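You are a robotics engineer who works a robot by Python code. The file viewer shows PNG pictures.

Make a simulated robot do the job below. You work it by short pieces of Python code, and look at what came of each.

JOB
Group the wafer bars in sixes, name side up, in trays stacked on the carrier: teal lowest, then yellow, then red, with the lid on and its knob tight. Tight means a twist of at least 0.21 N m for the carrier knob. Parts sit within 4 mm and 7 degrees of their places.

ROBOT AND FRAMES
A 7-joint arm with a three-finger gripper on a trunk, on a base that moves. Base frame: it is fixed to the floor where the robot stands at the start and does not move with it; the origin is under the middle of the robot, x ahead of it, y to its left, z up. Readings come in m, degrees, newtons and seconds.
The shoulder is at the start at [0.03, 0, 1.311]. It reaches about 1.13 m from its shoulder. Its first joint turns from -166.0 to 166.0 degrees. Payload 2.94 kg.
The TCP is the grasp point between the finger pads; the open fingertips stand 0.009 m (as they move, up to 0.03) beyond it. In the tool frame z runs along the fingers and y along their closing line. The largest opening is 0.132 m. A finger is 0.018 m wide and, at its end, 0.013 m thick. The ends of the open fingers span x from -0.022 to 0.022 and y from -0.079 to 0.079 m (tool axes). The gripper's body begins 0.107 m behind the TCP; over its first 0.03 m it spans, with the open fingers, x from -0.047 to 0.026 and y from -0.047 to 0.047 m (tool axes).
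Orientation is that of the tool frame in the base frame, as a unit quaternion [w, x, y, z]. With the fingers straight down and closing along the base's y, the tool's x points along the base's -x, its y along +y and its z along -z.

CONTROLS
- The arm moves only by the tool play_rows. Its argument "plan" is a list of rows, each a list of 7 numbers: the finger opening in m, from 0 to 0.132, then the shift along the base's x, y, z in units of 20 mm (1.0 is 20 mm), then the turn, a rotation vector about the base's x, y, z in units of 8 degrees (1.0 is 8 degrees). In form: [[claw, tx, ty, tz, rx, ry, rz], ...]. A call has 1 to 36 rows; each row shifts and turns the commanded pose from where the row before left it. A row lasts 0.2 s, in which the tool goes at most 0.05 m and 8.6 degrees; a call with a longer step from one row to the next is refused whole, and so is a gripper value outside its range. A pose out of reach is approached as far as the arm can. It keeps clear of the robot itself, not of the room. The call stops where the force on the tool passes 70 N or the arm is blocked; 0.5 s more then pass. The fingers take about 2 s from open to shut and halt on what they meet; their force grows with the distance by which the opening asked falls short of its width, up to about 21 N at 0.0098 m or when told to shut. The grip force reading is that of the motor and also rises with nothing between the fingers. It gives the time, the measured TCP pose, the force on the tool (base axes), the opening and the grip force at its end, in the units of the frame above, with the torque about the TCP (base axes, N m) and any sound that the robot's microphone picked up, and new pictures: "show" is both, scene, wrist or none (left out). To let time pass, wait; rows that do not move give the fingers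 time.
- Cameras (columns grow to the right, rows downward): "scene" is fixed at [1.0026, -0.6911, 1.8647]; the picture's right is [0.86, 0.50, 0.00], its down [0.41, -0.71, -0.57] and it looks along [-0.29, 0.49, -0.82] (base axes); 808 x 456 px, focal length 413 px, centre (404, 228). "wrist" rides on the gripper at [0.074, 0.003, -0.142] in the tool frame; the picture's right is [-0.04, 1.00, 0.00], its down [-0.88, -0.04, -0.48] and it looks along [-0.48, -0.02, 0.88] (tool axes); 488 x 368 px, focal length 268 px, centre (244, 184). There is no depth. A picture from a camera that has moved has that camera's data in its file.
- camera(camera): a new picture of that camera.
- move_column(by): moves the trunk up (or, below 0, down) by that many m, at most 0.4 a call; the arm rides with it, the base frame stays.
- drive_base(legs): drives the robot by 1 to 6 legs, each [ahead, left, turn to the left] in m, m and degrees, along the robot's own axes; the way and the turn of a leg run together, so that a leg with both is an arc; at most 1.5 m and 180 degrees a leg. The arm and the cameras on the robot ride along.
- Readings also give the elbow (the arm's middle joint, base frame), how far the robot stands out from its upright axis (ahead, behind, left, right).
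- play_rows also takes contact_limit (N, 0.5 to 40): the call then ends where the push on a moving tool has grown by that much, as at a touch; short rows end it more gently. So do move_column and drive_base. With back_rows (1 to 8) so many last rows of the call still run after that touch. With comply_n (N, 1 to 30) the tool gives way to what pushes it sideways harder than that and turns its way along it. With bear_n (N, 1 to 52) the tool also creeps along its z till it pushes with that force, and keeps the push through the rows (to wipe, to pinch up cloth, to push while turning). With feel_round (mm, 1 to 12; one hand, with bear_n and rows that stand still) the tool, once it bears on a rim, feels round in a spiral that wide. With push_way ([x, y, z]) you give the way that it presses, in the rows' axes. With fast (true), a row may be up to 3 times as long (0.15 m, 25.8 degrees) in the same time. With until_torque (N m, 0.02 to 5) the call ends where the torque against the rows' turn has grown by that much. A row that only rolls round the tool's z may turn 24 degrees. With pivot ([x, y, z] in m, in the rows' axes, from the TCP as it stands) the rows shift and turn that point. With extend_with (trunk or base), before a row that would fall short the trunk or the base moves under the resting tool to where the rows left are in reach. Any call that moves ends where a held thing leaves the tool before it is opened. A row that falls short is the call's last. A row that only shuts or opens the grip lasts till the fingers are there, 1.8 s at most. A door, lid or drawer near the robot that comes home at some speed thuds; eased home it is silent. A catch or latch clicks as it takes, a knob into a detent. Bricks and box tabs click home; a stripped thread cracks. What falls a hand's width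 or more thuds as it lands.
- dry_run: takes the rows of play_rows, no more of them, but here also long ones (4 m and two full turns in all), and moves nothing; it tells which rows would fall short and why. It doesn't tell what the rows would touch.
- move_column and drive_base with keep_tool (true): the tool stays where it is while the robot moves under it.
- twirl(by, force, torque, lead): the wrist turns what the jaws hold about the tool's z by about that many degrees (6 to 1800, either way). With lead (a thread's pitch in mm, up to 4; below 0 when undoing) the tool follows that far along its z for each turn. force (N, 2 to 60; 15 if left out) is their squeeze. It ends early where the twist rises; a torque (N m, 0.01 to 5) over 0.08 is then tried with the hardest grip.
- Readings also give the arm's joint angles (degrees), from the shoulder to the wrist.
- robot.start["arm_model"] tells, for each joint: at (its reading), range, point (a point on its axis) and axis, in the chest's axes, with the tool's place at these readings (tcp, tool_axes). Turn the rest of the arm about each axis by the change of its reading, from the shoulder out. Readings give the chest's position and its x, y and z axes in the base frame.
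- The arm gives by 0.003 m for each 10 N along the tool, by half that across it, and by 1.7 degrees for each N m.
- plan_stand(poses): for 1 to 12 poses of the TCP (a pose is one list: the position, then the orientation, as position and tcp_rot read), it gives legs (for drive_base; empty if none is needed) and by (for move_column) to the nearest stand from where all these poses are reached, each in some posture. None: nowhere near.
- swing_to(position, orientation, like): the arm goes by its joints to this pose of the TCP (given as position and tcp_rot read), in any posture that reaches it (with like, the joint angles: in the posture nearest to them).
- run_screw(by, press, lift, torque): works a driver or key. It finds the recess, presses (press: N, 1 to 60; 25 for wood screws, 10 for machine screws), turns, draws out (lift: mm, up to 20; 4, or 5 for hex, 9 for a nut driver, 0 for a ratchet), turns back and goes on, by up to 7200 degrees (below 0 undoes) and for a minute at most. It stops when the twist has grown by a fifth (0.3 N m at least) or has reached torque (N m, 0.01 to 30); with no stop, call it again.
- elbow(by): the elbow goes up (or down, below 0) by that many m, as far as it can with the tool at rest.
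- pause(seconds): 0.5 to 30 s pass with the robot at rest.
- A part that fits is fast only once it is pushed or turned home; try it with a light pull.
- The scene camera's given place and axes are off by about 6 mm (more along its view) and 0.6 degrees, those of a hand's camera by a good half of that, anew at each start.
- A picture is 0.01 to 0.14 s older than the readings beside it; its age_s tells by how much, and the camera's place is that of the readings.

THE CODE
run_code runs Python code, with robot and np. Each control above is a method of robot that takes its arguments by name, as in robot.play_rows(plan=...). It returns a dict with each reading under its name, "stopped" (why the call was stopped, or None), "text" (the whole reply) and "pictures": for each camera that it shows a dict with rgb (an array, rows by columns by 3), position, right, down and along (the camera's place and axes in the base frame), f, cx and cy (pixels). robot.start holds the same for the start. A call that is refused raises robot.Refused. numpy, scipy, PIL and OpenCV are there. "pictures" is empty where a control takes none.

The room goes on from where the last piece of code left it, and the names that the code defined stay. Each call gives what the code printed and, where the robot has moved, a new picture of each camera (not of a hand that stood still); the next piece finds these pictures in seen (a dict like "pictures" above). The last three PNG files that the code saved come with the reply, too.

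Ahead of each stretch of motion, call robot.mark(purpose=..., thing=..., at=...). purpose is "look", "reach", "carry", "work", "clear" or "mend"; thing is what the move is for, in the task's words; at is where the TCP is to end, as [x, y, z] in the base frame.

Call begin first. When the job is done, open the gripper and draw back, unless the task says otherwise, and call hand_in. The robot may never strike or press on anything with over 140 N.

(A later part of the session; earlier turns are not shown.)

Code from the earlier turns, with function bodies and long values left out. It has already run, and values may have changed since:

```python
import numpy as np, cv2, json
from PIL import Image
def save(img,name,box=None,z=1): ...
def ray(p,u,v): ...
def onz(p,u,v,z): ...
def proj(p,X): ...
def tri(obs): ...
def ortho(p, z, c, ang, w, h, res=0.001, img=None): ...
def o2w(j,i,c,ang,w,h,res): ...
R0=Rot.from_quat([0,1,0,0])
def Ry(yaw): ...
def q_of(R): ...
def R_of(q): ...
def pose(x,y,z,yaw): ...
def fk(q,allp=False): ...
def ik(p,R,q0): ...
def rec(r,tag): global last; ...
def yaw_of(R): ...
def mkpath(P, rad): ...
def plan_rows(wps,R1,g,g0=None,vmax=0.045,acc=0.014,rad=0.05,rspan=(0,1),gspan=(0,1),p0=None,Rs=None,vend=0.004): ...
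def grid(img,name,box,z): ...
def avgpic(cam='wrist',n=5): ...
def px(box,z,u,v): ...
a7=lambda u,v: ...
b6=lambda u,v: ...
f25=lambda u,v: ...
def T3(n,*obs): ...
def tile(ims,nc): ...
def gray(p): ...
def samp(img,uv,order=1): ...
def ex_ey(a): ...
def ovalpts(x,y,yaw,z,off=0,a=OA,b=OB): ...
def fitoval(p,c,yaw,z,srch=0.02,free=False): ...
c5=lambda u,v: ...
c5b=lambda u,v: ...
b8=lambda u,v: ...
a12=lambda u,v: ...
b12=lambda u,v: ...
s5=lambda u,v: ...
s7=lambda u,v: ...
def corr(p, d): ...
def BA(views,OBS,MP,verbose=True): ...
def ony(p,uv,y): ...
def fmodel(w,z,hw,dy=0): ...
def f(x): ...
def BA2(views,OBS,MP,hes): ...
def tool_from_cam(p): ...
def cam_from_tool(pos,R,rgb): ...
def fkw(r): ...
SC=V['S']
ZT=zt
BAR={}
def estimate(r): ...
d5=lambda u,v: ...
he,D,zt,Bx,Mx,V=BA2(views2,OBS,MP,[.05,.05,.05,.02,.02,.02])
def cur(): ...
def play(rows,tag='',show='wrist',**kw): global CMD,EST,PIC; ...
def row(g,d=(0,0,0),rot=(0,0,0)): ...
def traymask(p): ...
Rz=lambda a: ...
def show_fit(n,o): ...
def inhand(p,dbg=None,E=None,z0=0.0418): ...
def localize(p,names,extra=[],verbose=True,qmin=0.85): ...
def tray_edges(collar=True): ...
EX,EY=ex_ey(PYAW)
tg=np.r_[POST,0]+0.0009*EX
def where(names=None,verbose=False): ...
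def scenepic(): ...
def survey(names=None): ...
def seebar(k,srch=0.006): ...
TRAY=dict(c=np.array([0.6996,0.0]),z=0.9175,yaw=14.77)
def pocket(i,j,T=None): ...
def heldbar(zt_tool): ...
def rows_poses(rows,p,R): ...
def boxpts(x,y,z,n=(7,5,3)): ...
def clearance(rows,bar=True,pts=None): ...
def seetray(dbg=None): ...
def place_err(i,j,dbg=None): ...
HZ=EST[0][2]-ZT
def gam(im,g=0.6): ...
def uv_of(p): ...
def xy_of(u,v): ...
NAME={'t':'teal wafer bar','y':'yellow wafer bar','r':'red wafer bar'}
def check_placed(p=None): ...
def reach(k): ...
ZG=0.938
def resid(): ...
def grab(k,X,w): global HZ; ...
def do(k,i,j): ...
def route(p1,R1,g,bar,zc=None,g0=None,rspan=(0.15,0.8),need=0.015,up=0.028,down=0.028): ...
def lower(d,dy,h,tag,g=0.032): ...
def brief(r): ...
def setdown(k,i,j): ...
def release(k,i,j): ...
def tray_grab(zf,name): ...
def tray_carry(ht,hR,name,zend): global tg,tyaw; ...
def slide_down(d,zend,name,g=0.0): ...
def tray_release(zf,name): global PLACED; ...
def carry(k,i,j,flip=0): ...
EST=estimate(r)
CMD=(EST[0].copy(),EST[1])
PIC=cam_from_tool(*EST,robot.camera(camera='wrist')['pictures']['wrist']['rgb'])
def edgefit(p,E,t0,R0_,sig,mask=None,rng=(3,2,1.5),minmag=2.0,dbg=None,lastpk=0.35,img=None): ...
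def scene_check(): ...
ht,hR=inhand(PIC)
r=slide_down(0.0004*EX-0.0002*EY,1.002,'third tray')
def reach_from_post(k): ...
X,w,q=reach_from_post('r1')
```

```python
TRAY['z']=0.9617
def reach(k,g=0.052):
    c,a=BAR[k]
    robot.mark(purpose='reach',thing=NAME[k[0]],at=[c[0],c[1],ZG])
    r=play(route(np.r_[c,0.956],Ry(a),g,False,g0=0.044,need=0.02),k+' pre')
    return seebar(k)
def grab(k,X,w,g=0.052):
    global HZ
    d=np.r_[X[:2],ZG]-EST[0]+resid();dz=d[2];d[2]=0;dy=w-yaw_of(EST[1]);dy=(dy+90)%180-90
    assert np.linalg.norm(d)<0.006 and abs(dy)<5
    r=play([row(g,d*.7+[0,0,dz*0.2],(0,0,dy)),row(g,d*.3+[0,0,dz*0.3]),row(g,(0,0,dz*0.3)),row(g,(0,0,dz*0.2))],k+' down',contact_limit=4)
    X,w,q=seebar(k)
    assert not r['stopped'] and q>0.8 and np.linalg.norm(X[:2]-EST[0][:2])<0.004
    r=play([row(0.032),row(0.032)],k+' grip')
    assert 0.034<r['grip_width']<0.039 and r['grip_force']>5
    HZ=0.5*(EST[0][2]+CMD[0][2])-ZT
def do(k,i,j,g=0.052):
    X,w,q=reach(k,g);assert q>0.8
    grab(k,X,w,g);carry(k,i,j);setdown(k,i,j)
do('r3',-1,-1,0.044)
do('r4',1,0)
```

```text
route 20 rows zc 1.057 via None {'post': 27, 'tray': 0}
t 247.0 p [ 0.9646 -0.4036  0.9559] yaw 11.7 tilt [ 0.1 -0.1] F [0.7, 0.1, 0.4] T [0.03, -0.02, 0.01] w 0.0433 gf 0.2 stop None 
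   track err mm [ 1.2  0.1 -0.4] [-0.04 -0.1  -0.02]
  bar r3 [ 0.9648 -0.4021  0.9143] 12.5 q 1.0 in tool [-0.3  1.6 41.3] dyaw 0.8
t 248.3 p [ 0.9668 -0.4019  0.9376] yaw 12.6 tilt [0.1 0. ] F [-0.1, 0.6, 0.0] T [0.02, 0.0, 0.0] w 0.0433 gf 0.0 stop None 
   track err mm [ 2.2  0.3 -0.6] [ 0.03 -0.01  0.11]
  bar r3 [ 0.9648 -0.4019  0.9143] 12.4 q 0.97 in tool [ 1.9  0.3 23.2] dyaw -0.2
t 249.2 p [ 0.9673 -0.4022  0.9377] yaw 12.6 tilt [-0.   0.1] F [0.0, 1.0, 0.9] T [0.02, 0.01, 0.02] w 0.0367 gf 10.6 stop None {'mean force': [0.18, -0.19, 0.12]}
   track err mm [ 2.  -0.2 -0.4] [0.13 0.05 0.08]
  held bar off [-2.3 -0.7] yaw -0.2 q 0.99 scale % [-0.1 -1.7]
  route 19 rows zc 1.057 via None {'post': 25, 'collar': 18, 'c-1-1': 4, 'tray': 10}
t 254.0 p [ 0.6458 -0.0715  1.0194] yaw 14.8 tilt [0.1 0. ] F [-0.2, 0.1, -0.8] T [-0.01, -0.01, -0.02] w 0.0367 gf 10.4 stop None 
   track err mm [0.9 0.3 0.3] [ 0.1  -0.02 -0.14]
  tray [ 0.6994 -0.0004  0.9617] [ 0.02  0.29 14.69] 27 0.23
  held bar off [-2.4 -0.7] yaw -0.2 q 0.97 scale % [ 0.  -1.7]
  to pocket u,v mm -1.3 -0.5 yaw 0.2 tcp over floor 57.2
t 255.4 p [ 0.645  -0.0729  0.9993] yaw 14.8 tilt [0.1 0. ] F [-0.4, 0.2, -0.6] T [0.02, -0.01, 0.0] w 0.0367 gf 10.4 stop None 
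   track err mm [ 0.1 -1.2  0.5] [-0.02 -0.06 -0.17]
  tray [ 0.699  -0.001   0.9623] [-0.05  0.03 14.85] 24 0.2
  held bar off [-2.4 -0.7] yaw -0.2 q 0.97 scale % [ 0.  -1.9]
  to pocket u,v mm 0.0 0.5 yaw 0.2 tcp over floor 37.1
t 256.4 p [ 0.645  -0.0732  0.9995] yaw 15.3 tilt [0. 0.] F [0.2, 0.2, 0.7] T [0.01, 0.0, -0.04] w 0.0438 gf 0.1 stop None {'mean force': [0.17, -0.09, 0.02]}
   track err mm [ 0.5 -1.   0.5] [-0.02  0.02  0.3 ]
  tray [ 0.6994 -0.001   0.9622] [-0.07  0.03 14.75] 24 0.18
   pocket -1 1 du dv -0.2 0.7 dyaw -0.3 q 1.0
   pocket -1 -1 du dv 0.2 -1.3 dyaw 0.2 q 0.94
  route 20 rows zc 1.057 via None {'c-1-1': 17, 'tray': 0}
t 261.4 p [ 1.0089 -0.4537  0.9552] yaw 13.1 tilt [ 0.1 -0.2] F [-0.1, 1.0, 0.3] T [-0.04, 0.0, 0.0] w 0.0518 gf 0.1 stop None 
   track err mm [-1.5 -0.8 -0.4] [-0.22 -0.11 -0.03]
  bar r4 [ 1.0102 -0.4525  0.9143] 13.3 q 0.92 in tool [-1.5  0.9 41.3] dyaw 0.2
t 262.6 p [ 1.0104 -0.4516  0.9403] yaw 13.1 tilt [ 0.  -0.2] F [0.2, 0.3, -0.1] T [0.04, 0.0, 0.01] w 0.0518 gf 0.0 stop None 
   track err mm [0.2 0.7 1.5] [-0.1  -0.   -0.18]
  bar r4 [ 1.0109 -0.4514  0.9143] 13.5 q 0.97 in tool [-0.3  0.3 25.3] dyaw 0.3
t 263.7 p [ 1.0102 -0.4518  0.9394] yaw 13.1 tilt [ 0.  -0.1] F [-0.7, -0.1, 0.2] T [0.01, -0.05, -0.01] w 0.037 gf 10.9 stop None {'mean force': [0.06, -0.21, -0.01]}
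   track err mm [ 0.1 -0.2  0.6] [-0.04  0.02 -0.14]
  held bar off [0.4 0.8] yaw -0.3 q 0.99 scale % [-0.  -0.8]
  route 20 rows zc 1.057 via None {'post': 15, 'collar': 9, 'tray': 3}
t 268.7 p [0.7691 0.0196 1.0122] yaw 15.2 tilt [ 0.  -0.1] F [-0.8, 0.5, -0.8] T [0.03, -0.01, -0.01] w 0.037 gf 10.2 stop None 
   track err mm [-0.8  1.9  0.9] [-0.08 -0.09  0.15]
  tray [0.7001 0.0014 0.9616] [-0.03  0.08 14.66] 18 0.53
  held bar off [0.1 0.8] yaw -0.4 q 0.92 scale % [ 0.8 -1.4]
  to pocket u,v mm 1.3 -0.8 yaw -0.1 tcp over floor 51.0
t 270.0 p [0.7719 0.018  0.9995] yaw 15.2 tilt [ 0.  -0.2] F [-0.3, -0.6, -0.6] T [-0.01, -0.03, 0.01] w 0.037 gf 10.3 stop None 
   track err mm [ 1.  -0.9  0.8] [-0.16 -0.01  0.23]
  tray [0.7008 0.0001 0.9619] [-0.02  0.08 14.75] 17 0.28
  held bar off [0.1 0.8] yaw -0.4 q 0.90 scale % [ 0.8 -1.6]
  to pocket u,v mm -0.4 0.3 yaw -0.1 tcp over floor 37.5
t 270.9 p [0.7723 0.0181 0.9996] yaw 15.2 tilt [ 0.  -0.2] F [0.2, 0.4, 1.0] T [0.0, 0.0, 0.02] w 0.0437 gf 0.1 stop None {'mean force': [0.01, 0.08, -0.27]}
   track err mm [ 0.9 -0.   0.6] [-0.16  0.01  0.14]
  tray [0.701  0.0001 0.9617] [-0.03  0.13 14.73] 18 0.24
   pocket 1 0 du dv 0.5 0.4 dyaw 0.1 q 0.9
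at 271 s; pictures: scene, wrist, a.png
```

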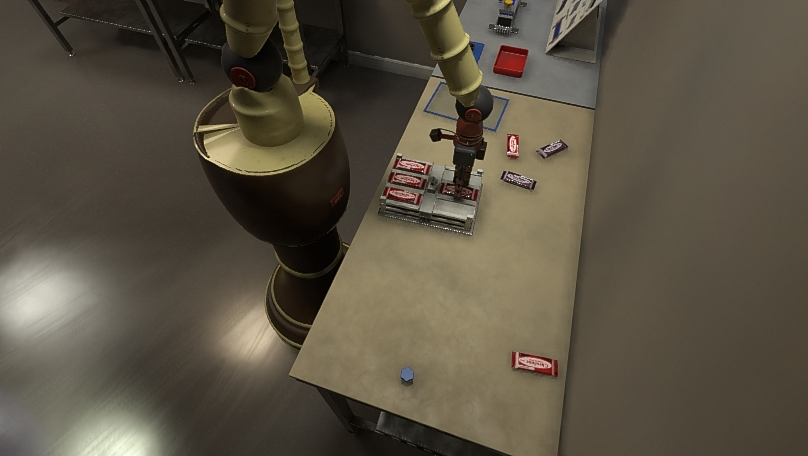

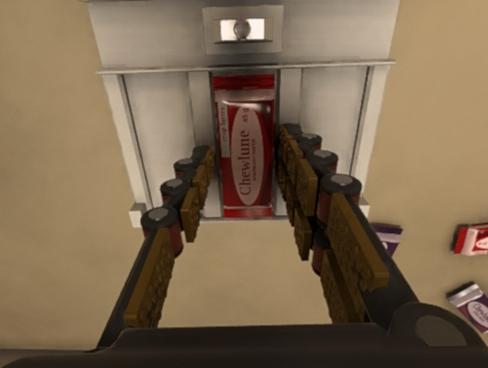

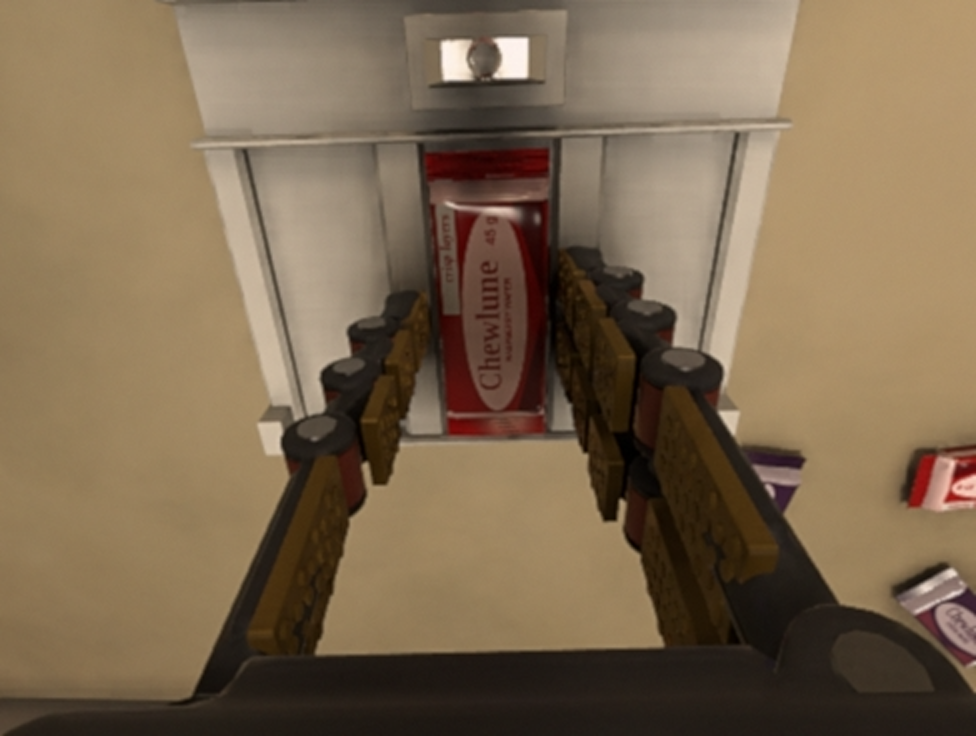

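```python
do('r5',1,-1)
do('r6',1,1)
```

```text
route 19 rows zc 1.057 via None {'tray': 0}
t 275.7 p [ 1.1261 -0.3042  0.9565] yaw 18.3 tilt [0.2 0. ] F [0.4, -1.0, -0.1] T [0.02, 0.0, 0.01] w 0.0518 gf 0.2 stop None 
   track err mm [-0.6  1.1  0.2] [ 0.04 -0.21  0.16]
  bar r5 [ 1.1272 -0.3037  0.9143] 18.6 q 0.97 in tool [-1.   0.1 41.9] dyaw 0.3
t 277.0 p [ 1.1273 -0.3025  0.9379] yaw 18.3 tilt [0.1 0.1] F [-0.4, -0.1, 0.5] T [0.0, -0.05, 0.01] w 0.0518 gf 0.1 stop None 
   track err mm [-0.   0.7 -0.4] [ 0.07 -0.09 -0.22]
  bar r5 [ 1.1276 -0.303   0.9143] 18.6 q 0.99 in tool [-0.3  0.  23.3] dyaw 0.3
t 278.6 p [ 1.1269 -0.3023  0.9378] yaw 18.3 tilt [0.1 0.1] F [-0.8, 0.0, -0.4] T [0.0, 0.01, -0.01] w 0.0366 gf 10.3 stop None {'mean force': [0.15, 0.03, 0.04]}
   track err mm [-0.4  0.7 -0.4] [ 0.06 -0.02 -0.15]
  held bar off [0.9 0.8] yaw -0.1 q 0.99 scale % [-0.4 -0.9]
  route 18 rows zc 1.057 via None {'post': 27, 'collar': 19, 'c1-1': 3, 'tray': 10}
t 283.3 p [ 0.7839 -0.0372  1.0181] yaw 14.9 tilt [0.1 0.1] F [-0.9, 1.0, 0.0] T [0.01, 0.01, 0.0] w 0.0366 gf 10.1 stop None 
   track err mm [-0.3 -0.8 -0.5] [ 0.13 -0.03  0.13]
  tray [0.7004 0.0006 0.9614] [ 0.01  0.09 14.46] 20 0.54
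  held bar off [0.5 0.8] yaw -0.1 q 0.92 scale % [ 0.7 -0.9]
  to pocket u,v mm 1.5 0.7 yaw -0.3 tcp over floor 56.8
t 284.8 p [ 0.7853 -0.037   1.0005] yaw 14.4 tilt [-0.   0.1] F [0.5, 0.2, -0.4] T [0.0, 0.02, 0.04] w 0.0366 gf 9.6 stop None 
   track err mm [-0.1 -1.4  1.3] [ 0.07  0.04 -0.12]
  tray [0.7007 0.0002 0.9613] [ 0.14  0.21 14.54] 20 0.34
  held bar off [0.5 0.8] yaw -0.2 q 0.92 scale % [ 0.7 -1. ]
  to pocket u,v mm 0.5 0.9 yaw 0.3 tcp over floor 38.7
t 285.8 p [ 0.7857 -0.0366  0.9994] yaw 14.4 tilt [-0.1  0.1] F [-0.6, -0.1, -1.0] T [-0.03, -0.03, 0.04] w 0.0436 gf 0.0 stop None {'mean force': [0.02, -0.04, 0.16]}
   track err mm [ 0.3 -0.6 -0.1] [ 0.01  0.12 -0.08]
  tray [0.7009 0.0002 0.9611] [ 0.15  0.22 14.47] 21 0.32
   pocket 1 -1 du dv -0.1 -0.5 dyaw -0.3 q 0.9
  route 21 rows zc 1.057 via None {'stack': 26, 'c1-1': 16, 'tray': 0}
t 290.5 p [0.8248 0.3226 0.9563] yaw 110.4 tilt [ 0.1 -0.1] F [-0.1, -0.2, 1.0] T [-0.01, 0.01, 0.01] w 0.0515 gf 0.0 stop None 
   track err mm [-0.5 -1.5  0.4] [-0.08 -0.06 -0.02]
  bar r6 [0.8233 0.3253 0.9143] 110.9 q 0.96 in tool [-2.6  0.4 42.1] dyaw 0.5
t 291.9 p [0.8223 0.3253 0.9382] yaw 110.9 tilt [ 0.1 -0.1] F [-0.3, -0.2, -0.1] T [0.0, 0.01, -0.03] w 0.0515 gf 0.1 stop None 
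   track err mm [-0.8  0.1 -0.3] [-0.06 -0.06  0.01]
  bar r6 [0.8229 0.3254 0.9143] 111.1 q 0.97 in tool [ 0.3 -0.1 23.3] dyaw 0.2
t 293.1 p [0.8231 0.3272 0.936 ] yaw 110.9 tilt [ 0.1 -0.1] F [0.9, 0.9, -0.1] T [-0.03, -0.01, 0.01] w 0.0368 gf 10.4 stop None {'mean force': [-0.2, 0.29, 0.22]}
   track err mm [-0.1  1.6 -1.6] [-0.07 -0.    0.03]
  held bar off [-0.7  0.8] yaw -0.3 q 0.97 scale % [ 0.6 -1.7]
  route 20 rows zc 1.057 via None {'post': 27, 'collar': 19, 'stack': 9, 'c11': 4, 'tray': 10}
t 297.4 p [0.7586 0.0724 1.0193] yaw 15.2 tilt [0. 0.] F [-0.1, 0.3, -0.1] T [-0.02, -0.02, -0.05] w 0.0368 gf 10.1 stop None 
   track err mm [1.5 0.5 0.4] [ 0.02 -0.02  0.18]
  tray [0.7015 0.0003 0.9613] [-0.    0.05 14.51] 14 0.07
  held bar off [-0.8  0.8] yaw -0.4 q 0.93 scale % [ 0.9 -1.7]
  to pocket u,v mm 0.6 -0.5 yaw -0.3 tcp over floor 57.8
t 299.4 p [0.7586 0.0716 0.9973] yaw 14.7 tilt [-0.1 -0. ] F [0.5, -0.4, 1.1] T [0.0, 0.08, 0.0] w 0.0368 gf 10.0 stop stopped in row 5: the force on the tool changed by as much as was aske 
  tray [ 0.7009 -0.0002  0.9609] [-0.01  0.09 14.38] 13 0.09
  held bar off [-0.8  0.8] yaw -0.4 q 0.93 scale % [ 0.8 -1.6]
  to pocket u,v mm 0.4 -0.5 yaw 0.1 tcp over floor 36.1
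t 300.4 p [0.7594 0.0707 0.996 ] yaw 14.7 tilt [0.2 0.1] F [0.6, -0.6, 1.0] T [0.02, 0.0, -0.02] w 0.0435 gf 0.0 stop None {'mean force': [-0.39, 0.11, 1.18]}
   track err mm [ 0.8 -0.6 -1.3] [ 0.17 -0.36  0.06]
  tray [0.7011 0.0001 0.9615] [-0.07  0.06 14.41] 12 0.3
   pocket 1 -1 du dv 0.0 -0.3 dyaw -0.4 q 1.0
   pocket 1 1 du dv -0.2 -0.3 dyaw -0.2 q 0.92
at 300 s; pictures: scene, wrist, a.png
```

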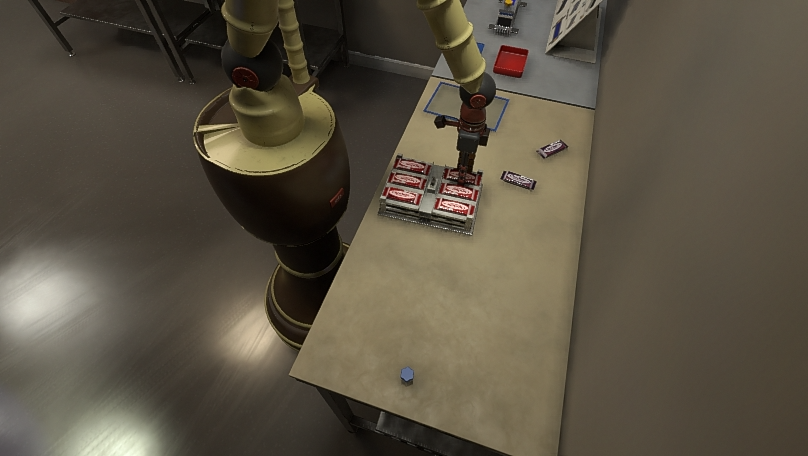

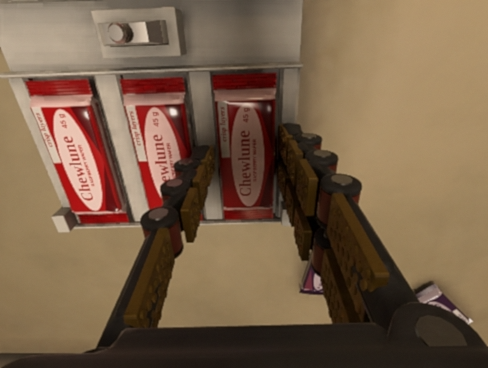

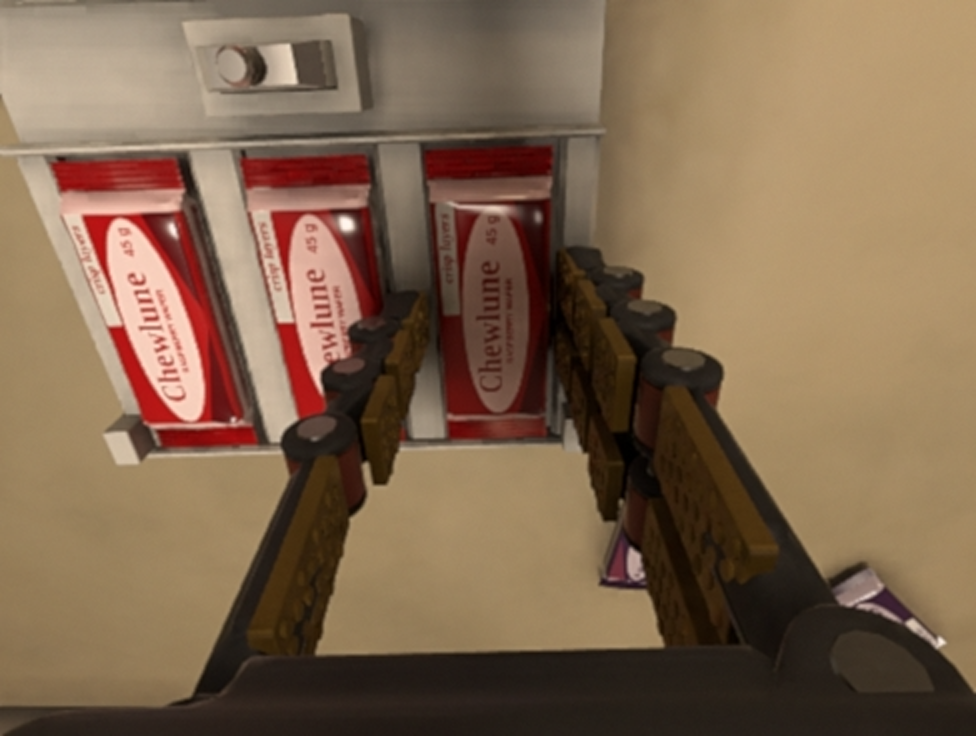

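```python
Xl,e=tri([(V['C'],*f25(1154.5,327)),(SC,*s7(506,226))]);print(Xl,e)
cs=[onz(V['C'],*f25(*uv),Xl[2]) for uv in [(1114,297),(1216,307),(1193,358),(1095,347)]];print(np.round(cs,4),np.linalg.norm(cs[1]-cs[0]),np.linalg.norm(cs[2]-cs[1]))
sp=scenepic();save(sp['rgb'],'c.png',(415,70,520,140),10)
a_=onz(V['C'],*f25(1028,0),0.906);b_=onz(V['C'],*f25(908,380),0.906);print(np.degrees(np.arctan2(*(b_-a_)[[1,0]])))
lyaw=float(np.degrees(np.arctan2(*(b_-a_)[[1,0]])))
robot.mark(purpose='reach',thing='lid',at=[Xl[0],Xl[1],0.94])
r=play(route(np.r_[Xl[:2],0.966],Ry(lyaw),0.056,False,g0=0.044,need=0.02),'lid pre')
save(PIC['rgb'],'a.png',None,2.5);scene_check()
```

```text
[0.61272771 0.43207583 0.91744504] [array([0.4, 0.3]), array([-0.1,  0.1])]
[[0.6052 0.4085 0.9174]
 [0.5998 0.4504 0.9174]
 [0.6207 0.4548 0.9174]
 [0.6254 0.4126 0.9174]] 0.04227280025971681 0.021355653082417943
7.923181239003998
  route 17 rows zc 1.057 via None {'c11': 14, 'tray': 0}
t 304.2 p [0.6139 0.4335 0.9666] yaw 8.3 tilt [ 0.2 -0.1] F [-0.4, 0.4, -0.4] T [0.0, -0.03, 0.02] w 0.0556 gf 0.1 stop None 
   track err mm [0.8 1.3 0.5] [-0.08 -0.11  0.35]
(-1, 1) -0.8 0.3 -1.1 0.9
(-1, 0) 0.2 0.2 -0.8 0.97
(-1, -1) 0.5 -2.3 -0.1 0.94
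(1, 0) 2.5 -0.8 -0.5 0.92
(1, -1) 1.7 -1.7 -1.4 0.97
(1, 1) 1.8 -1.7 0.0 0.94
at 304 s; pictures: scene, wrist, c.png, a.png, b.png
```

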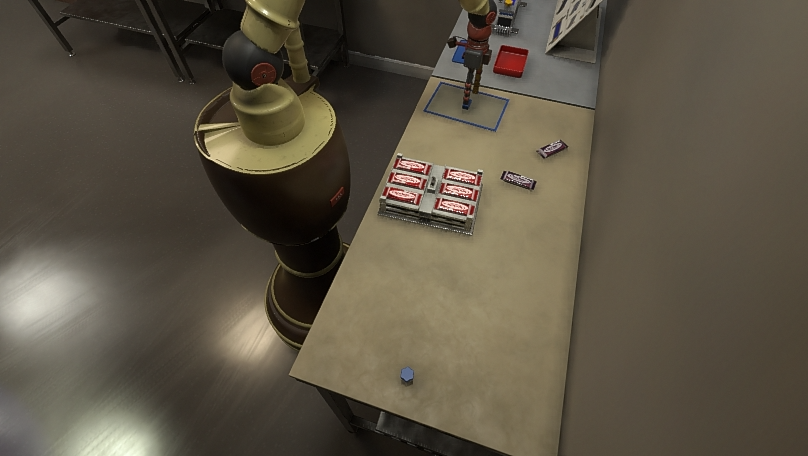

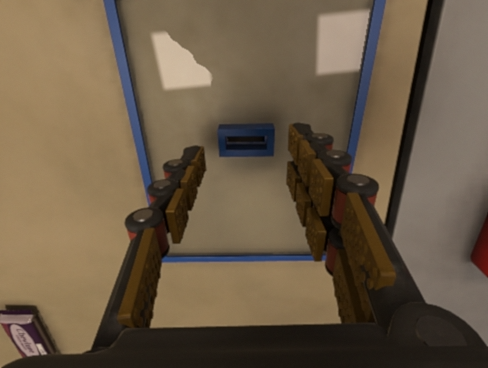

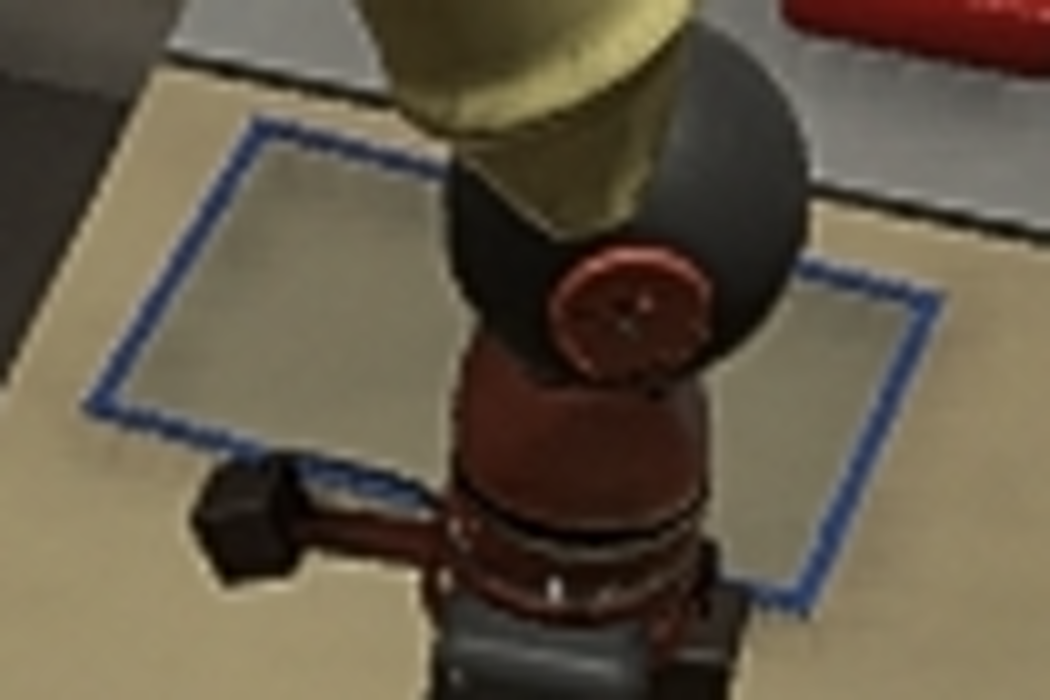

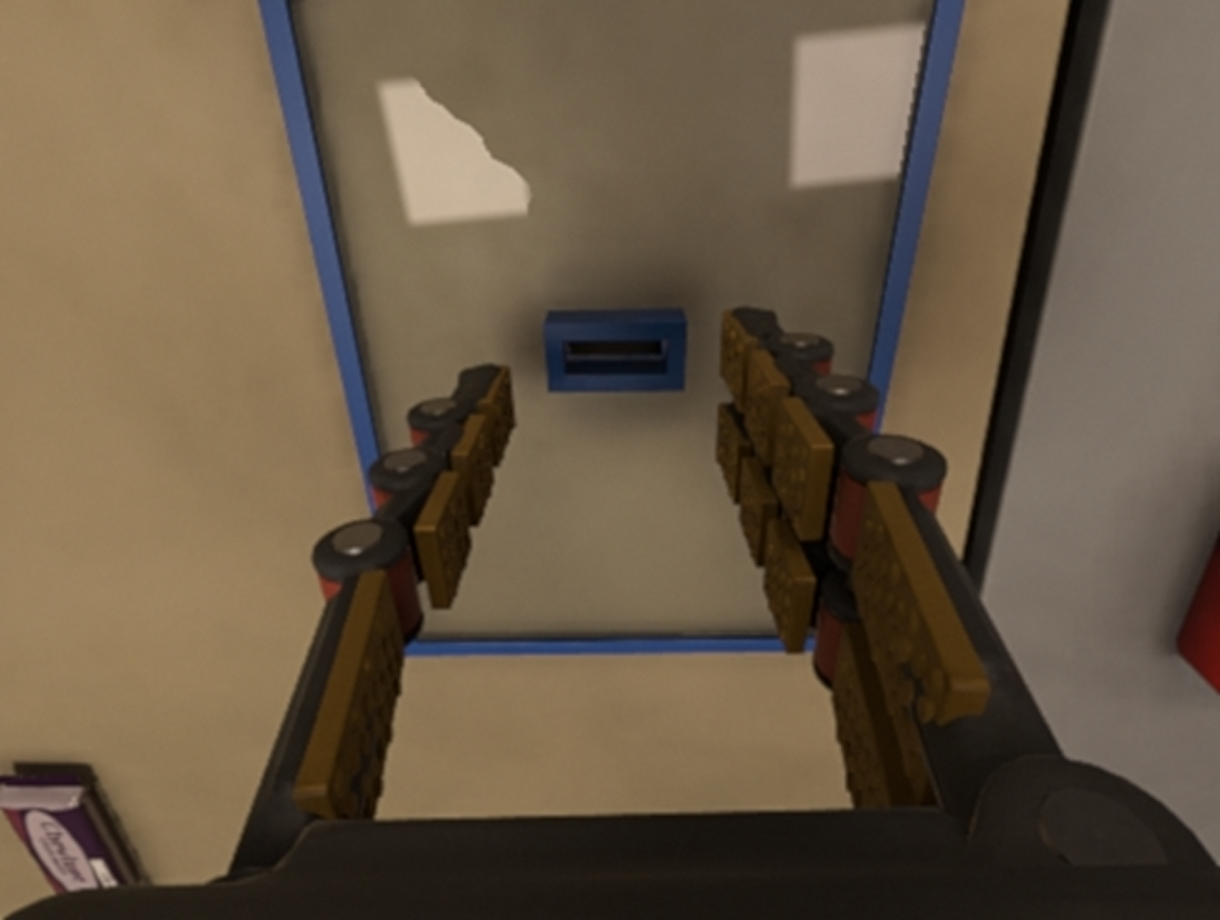

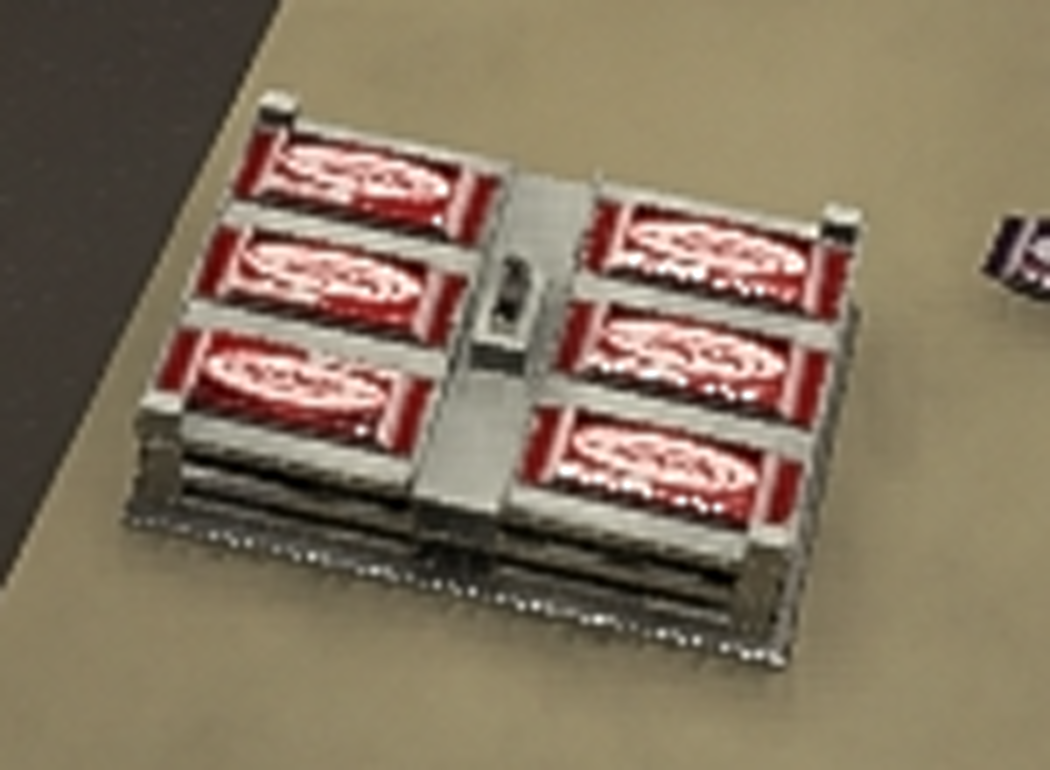

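```python
pp,_=avgpic();PIC['rgb']=pp['rgb'];PIC.pop('_g',None);LP=PIC
def blue(p): a=p['rgb'].astype(float);return 200*(a[...,2]-a[...,0])/(a[...,2]+a[...,0]+10)
ims=[gam(ortho(p_,0.9174,Xl,lyaw,0.08,0.05,0.0001)) for p_ in (LP,V['C'])]
Image.fromarray(np.hstack(ims)).save('a.png')
ims=[gam(ortho(p_,0.906,Xl,lyaw,0.2,0.3,0.00025),0.8) for p_ in (LP,V['C'])]
Image.fromarray(np.hstack(ims)).save('b.png')
e1,e2=ex_ey(lyaw)
for p_ in (LP,V['C']): d=p_['position']-Xl;print(d@e1,d@e2,d[2])
```

```text
-0.06992875158368254 0.0021332990951162304 0.18966056208259807
-0.062415413322117884 -0.2268579415550933 0.2647685987081535
at 304 s; pictures: a.png, b.png
```

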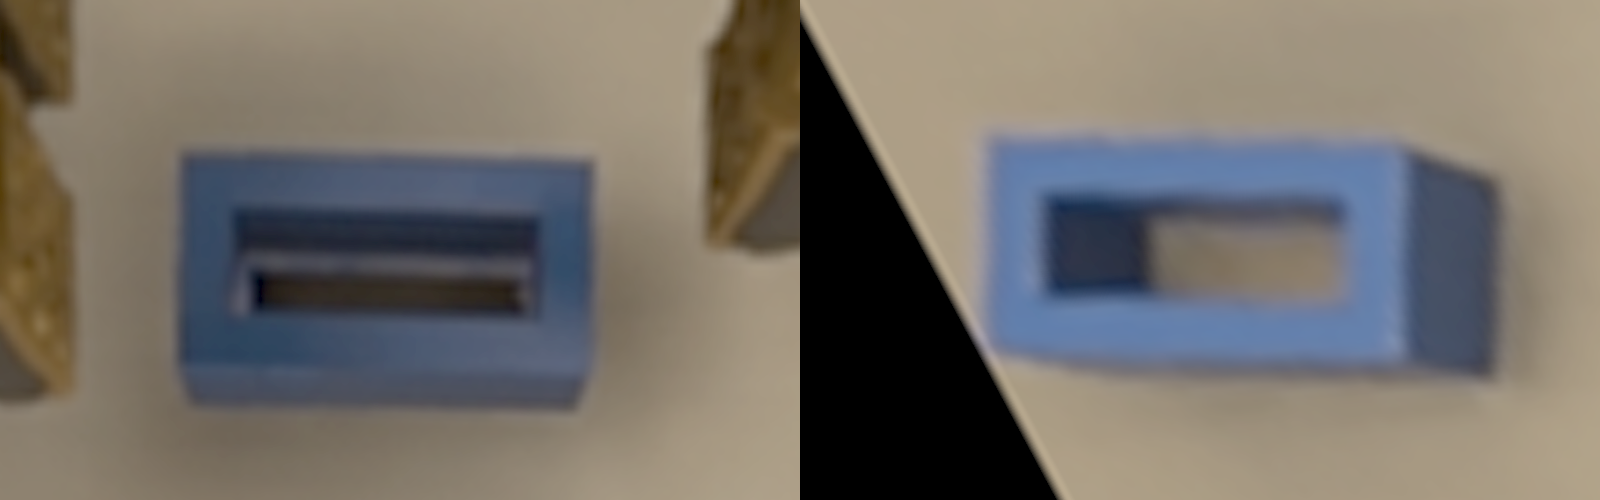

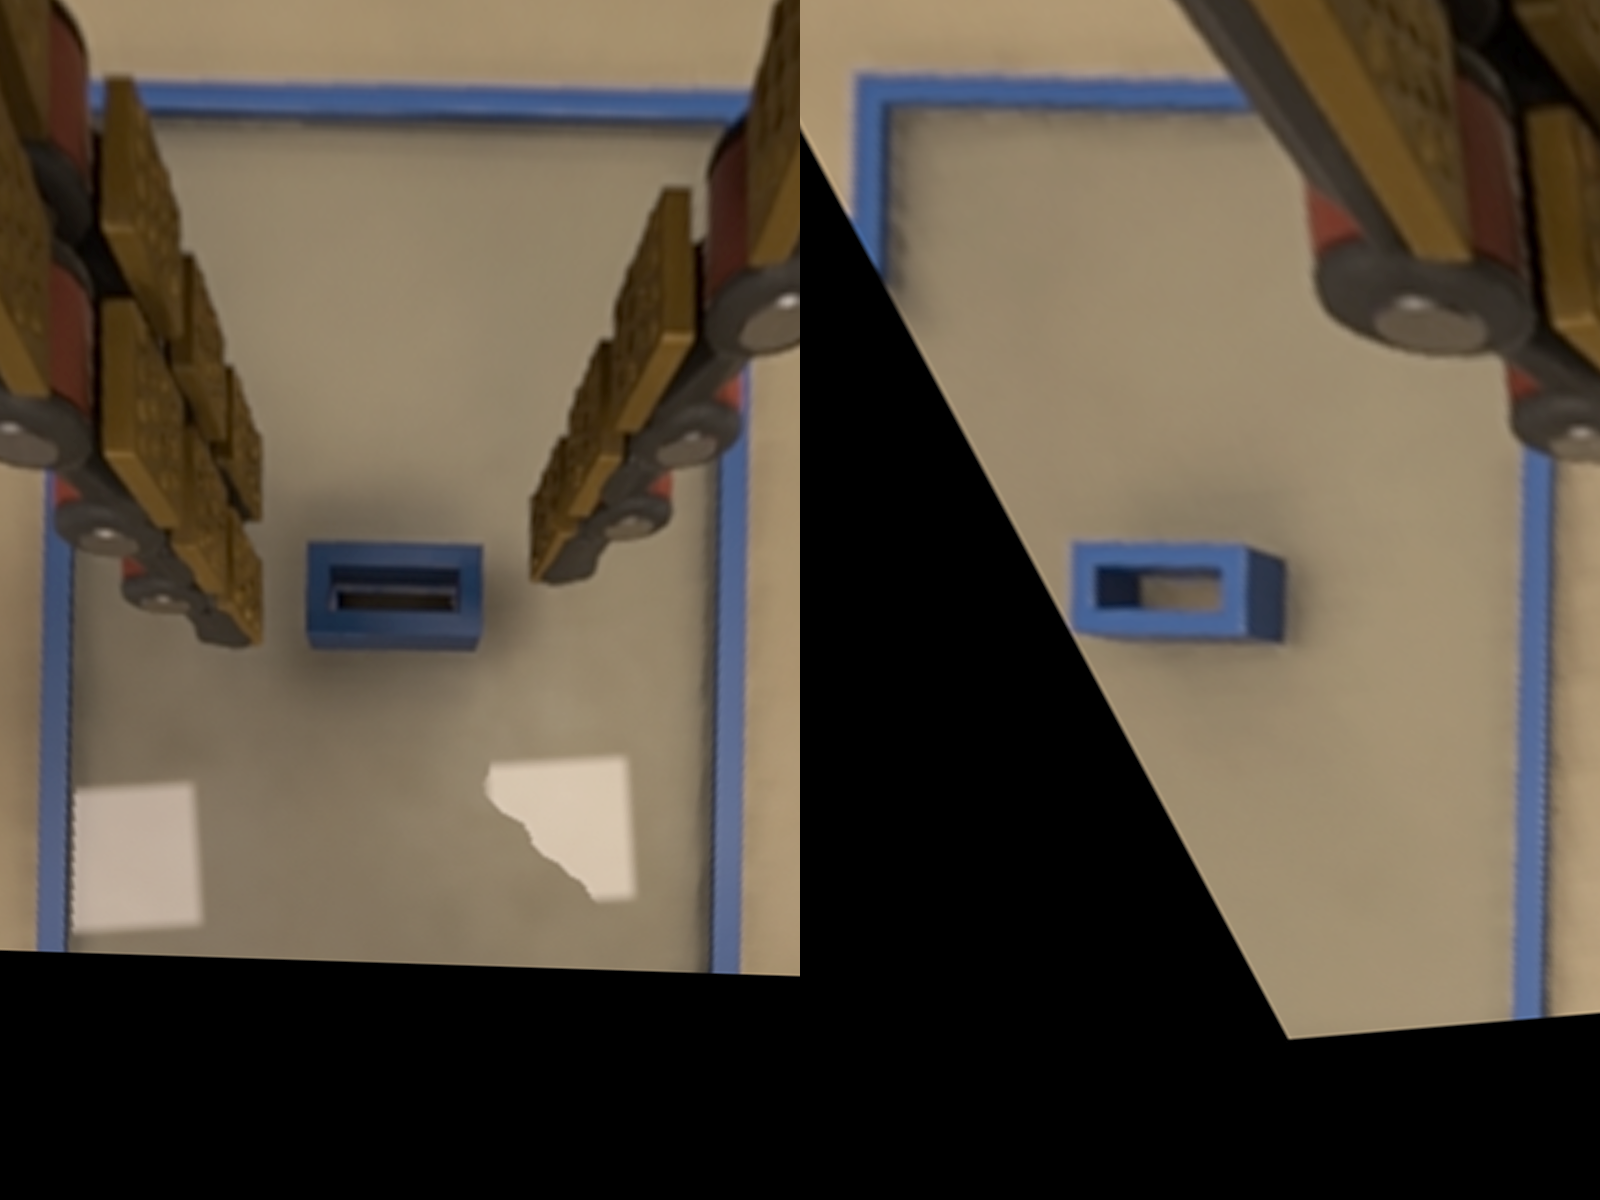

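```python
LE=[]
for x0 in range(-100,120,20):
    for sy in (-1,1): LE.append(((x0,sy*87.6,3.5),(x0+19,sy*87.6,3.5),(0,-sy,0)))
for y0 in range(-80,80,20): LE.append(((129.7,y0,3.5),(129.7,y0+19,3.5),(-1,0,0)))
for y0 in (-18,-6,6): LE.append(((11,y0,15),(11,y0+12,15),(-1,0,0)));LE.append(((-11,y0,3.5),(-11,y0+12,3.5),(1,0,0)))
LE=[(np.array(a)*1e-3,np.array(b)*1e-3,np.array(n,float)) for a,b,n in LE]
def lidfit(p,t,R,sig,dbg=None):
    o_=edgefit(p,LE,t,R,sig,None,img=p['rgb'][...,2].astype(float)-p['rgb'][...,0],minmag=8,lastpk=1.0,dbg=dbg);show_fit('lid',o_);return o_
o_=lidfit(LP,np.r_[Xl[:2],0.902]-0.0014*e1+0.0013*e2,Rz(6.9),[3,3,1,.2,.2,1],'a.png');print(o_[4])
ly=o_[1].as_euler('xyz',degrees=True)[2]
d=o_[0]+[0,0,0.0372]-EST[0]+resid();dz=d[2];d[2]=0;dy=ly-yaw_of(EST[1])+0.15;g=0.056;print(d,dz,dy)
assert np.linalg.norm(d)<0.005 and abs(dy)<3
r=play([row(g,d*.6+[0,0,dz/6],(0,0,dy)),row(g,d*.4+[0,0,dz/6])]+[row(g,(0,0,dz/6))]*4,'lid down',contact_limit=3)
def lid_inhand(dbg=None):
    tp,tR=EST;o_=lidfit(PIC,tp+tR.apply([0,0,0.0372]),tR*R0.inv(),[3,3,2,.5,.5,1],dbg)
    ht,hR=tR.inv().apply(o_[0]-tp),tR.inv()*o_[1];print(ht.round(4),(R0*hR).as_euler('xyz',degrees=True).round(2));return ht,hR
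ht,hR=lid_inhand();assert np.abs(ht[:2]).max()<0.003 and ht[2]<0.04
r=play([row(0.0),row(0.0)],'lid grip')
ht,hR=lid_inhand('a.png')
save(gam(PIC['rgb']),'b.png',(190,115,310,195),10)
```

```text
lid [0.6107 0.4332 0.9033] [-0.01 -0.03  6.94] 27 0.11
[(2, 0.03), (3, -0.04), (4, 0.02), (5, 0.08), (6, 0.0), (7, -0.01), (8, -0.01), (9, 0.0), (10, -0.12), (11, -0.08), (12, -0.02), (13, 0.23), (14, 0.37), (22, 0.03), (23, -0.08), (24, 0.02), (25, 0.11), (26, 0.01), (27, -0.1), (28, -0.1), (29, 0.09), (30, -0.09), (31, -0.11), (32, -0.0), (33, -0.1), (34, -0.01), (35, 0.11)]
[-0.00244471  0.00046981  0.        ] -0.02575564858368177 -1.1883474115922579
t 305.8 p [0.6114 0.4336 0.9395] yaw 6.7 tilt [-0.1 -0.2] F [0.2, -0.1, -0.1] T [0.01, -0.01, 0.03] w 0.0556 gf 0.1 stop None 
   track err mm [ 0.9  0.1 -0.8] [-0.16  0.1  -0.18]
lid [0.6109 0.434  0.904 ] [-0.04 -0.03  6.86] 25 0.06
[0.0004 0.0011 0.0356] [ 0.13 -0.12  0.19]
t 307.2 p [0.6103 0.4329 0.939 ] yaw 6.7 tilt [ 0.1 -0.1] F [0.2, -0.5, 1.4] T [0.02, -0.05, -0.06] w 0.042 gf 20.7 stop None {'mean force': [0.31, 0.31, 1.08]}
   track err mm [-0.6 -0.5 -0.5] [-0.   -0.12 -0.11]
lid [0.6094 0.4324 0.9029] [-0.07 -0.09  6.77] 28 0.07
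[0.001  0.0001 0.0368] [0.02 0.03 0.1 ]
at 307 s; pictures: scene, wrist, a.png, b.png
```

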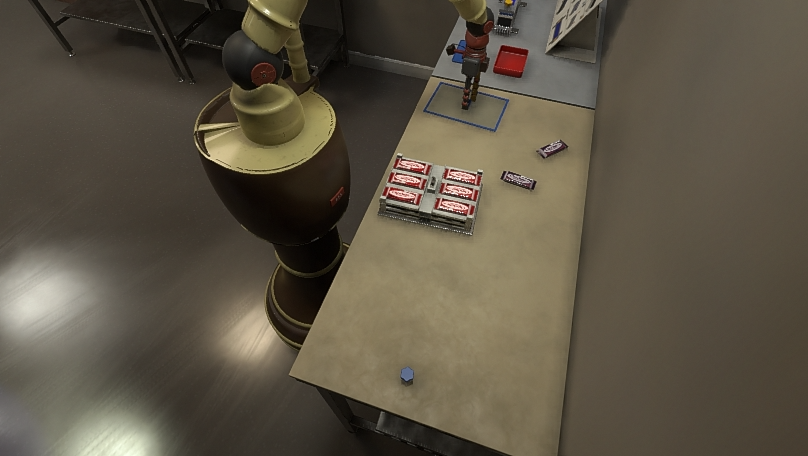

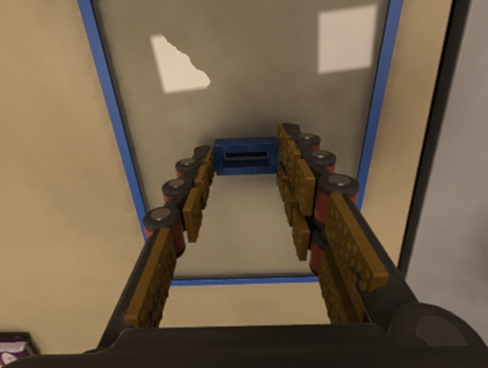

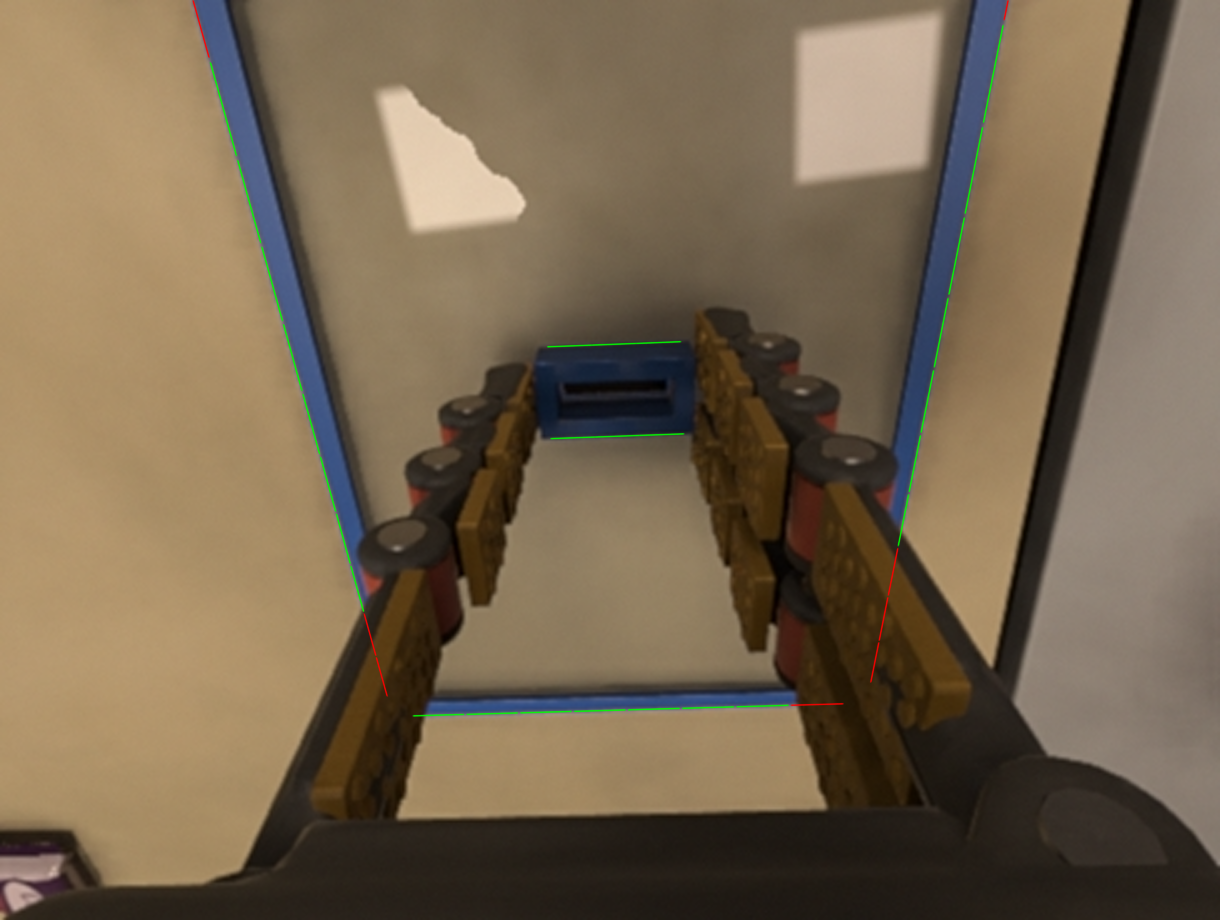

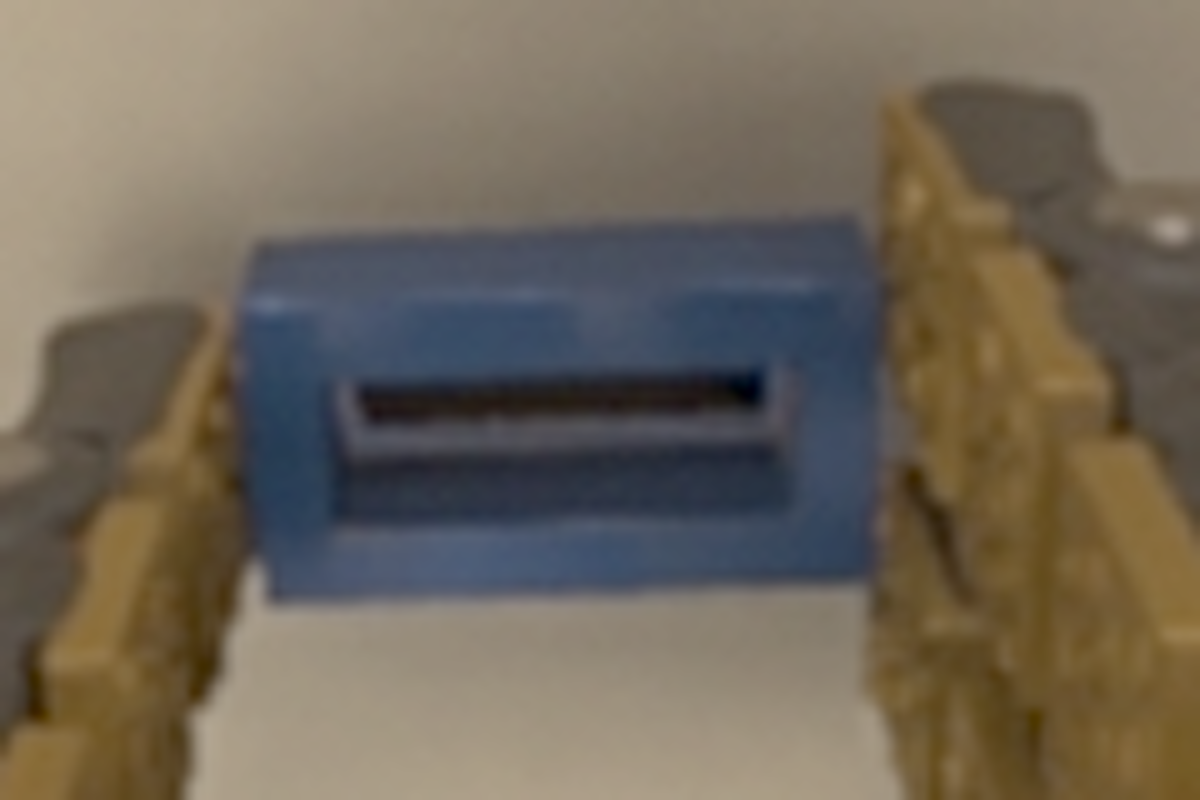

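```python
tg=np.array([0.7001,-0.0001,0])+ht[0]*EX-ht[1]*EY;tyaw=14.7
robot.mark(purpose='carry',thing='lid onto the carrier',at=[tg[0],tg[1],1.0165])
p0=cur()[0]
rows=plan_rows([(p0[0],p0[1],1.06),(tg[0],tg[1],1.075),(tg[0],tg[1],1.048)],Ry(tyaw),0.0,vmax=0.04,acc=0.007,rad=[(0.09,0.13),(0.07,0.02)],vend=0.0015,rspan=(0.2,0.8))
r=play(rows,'lid over');ht,hR=lid_inhand()
print('cmd err',(CMD[0]-tg)@EX,(CMD[0]-tg)@EY,'est err',(EST[0]-tg)@EX,(EST[0]-tg)@EY)
pp,_=avgpic();PIC['rgb']=pp['rgb'];PIC.pop('_g',None)
T=seetray('a.png')
save(gam(PIC['rgb']),'b.png',(190,105,310,185),10)
```

```text
t 311.5 p [0.7006 0.0003 1.0487] yaw 14.5 tilt [ 0.2 -0.1] F [0.7, 0.4, -3.0] T [0.01, -0.01, 0.01] w 0.042 gf 20.9 stop None 
   track err mm [0.2 0.4 0.2] [-0.04 -0.22 -0.15]
lid [0.7006 0.0003 1.0113] [-0.05 -0.24 14.64] 28 0.21
[0.0008 0.0001 0.0369] [ 0.05 -0.04  0.09]
cmd err 0.00010251825348430258 0.00010347264517805473 est err 0.00034172751161452115 0.0003449088172601364
  tray [0.6997 0.     0.9622] [-0.02  0.02 14.39] 30 0.14
at 312 s; pictures: scene, wrist, a.png, b.png
```

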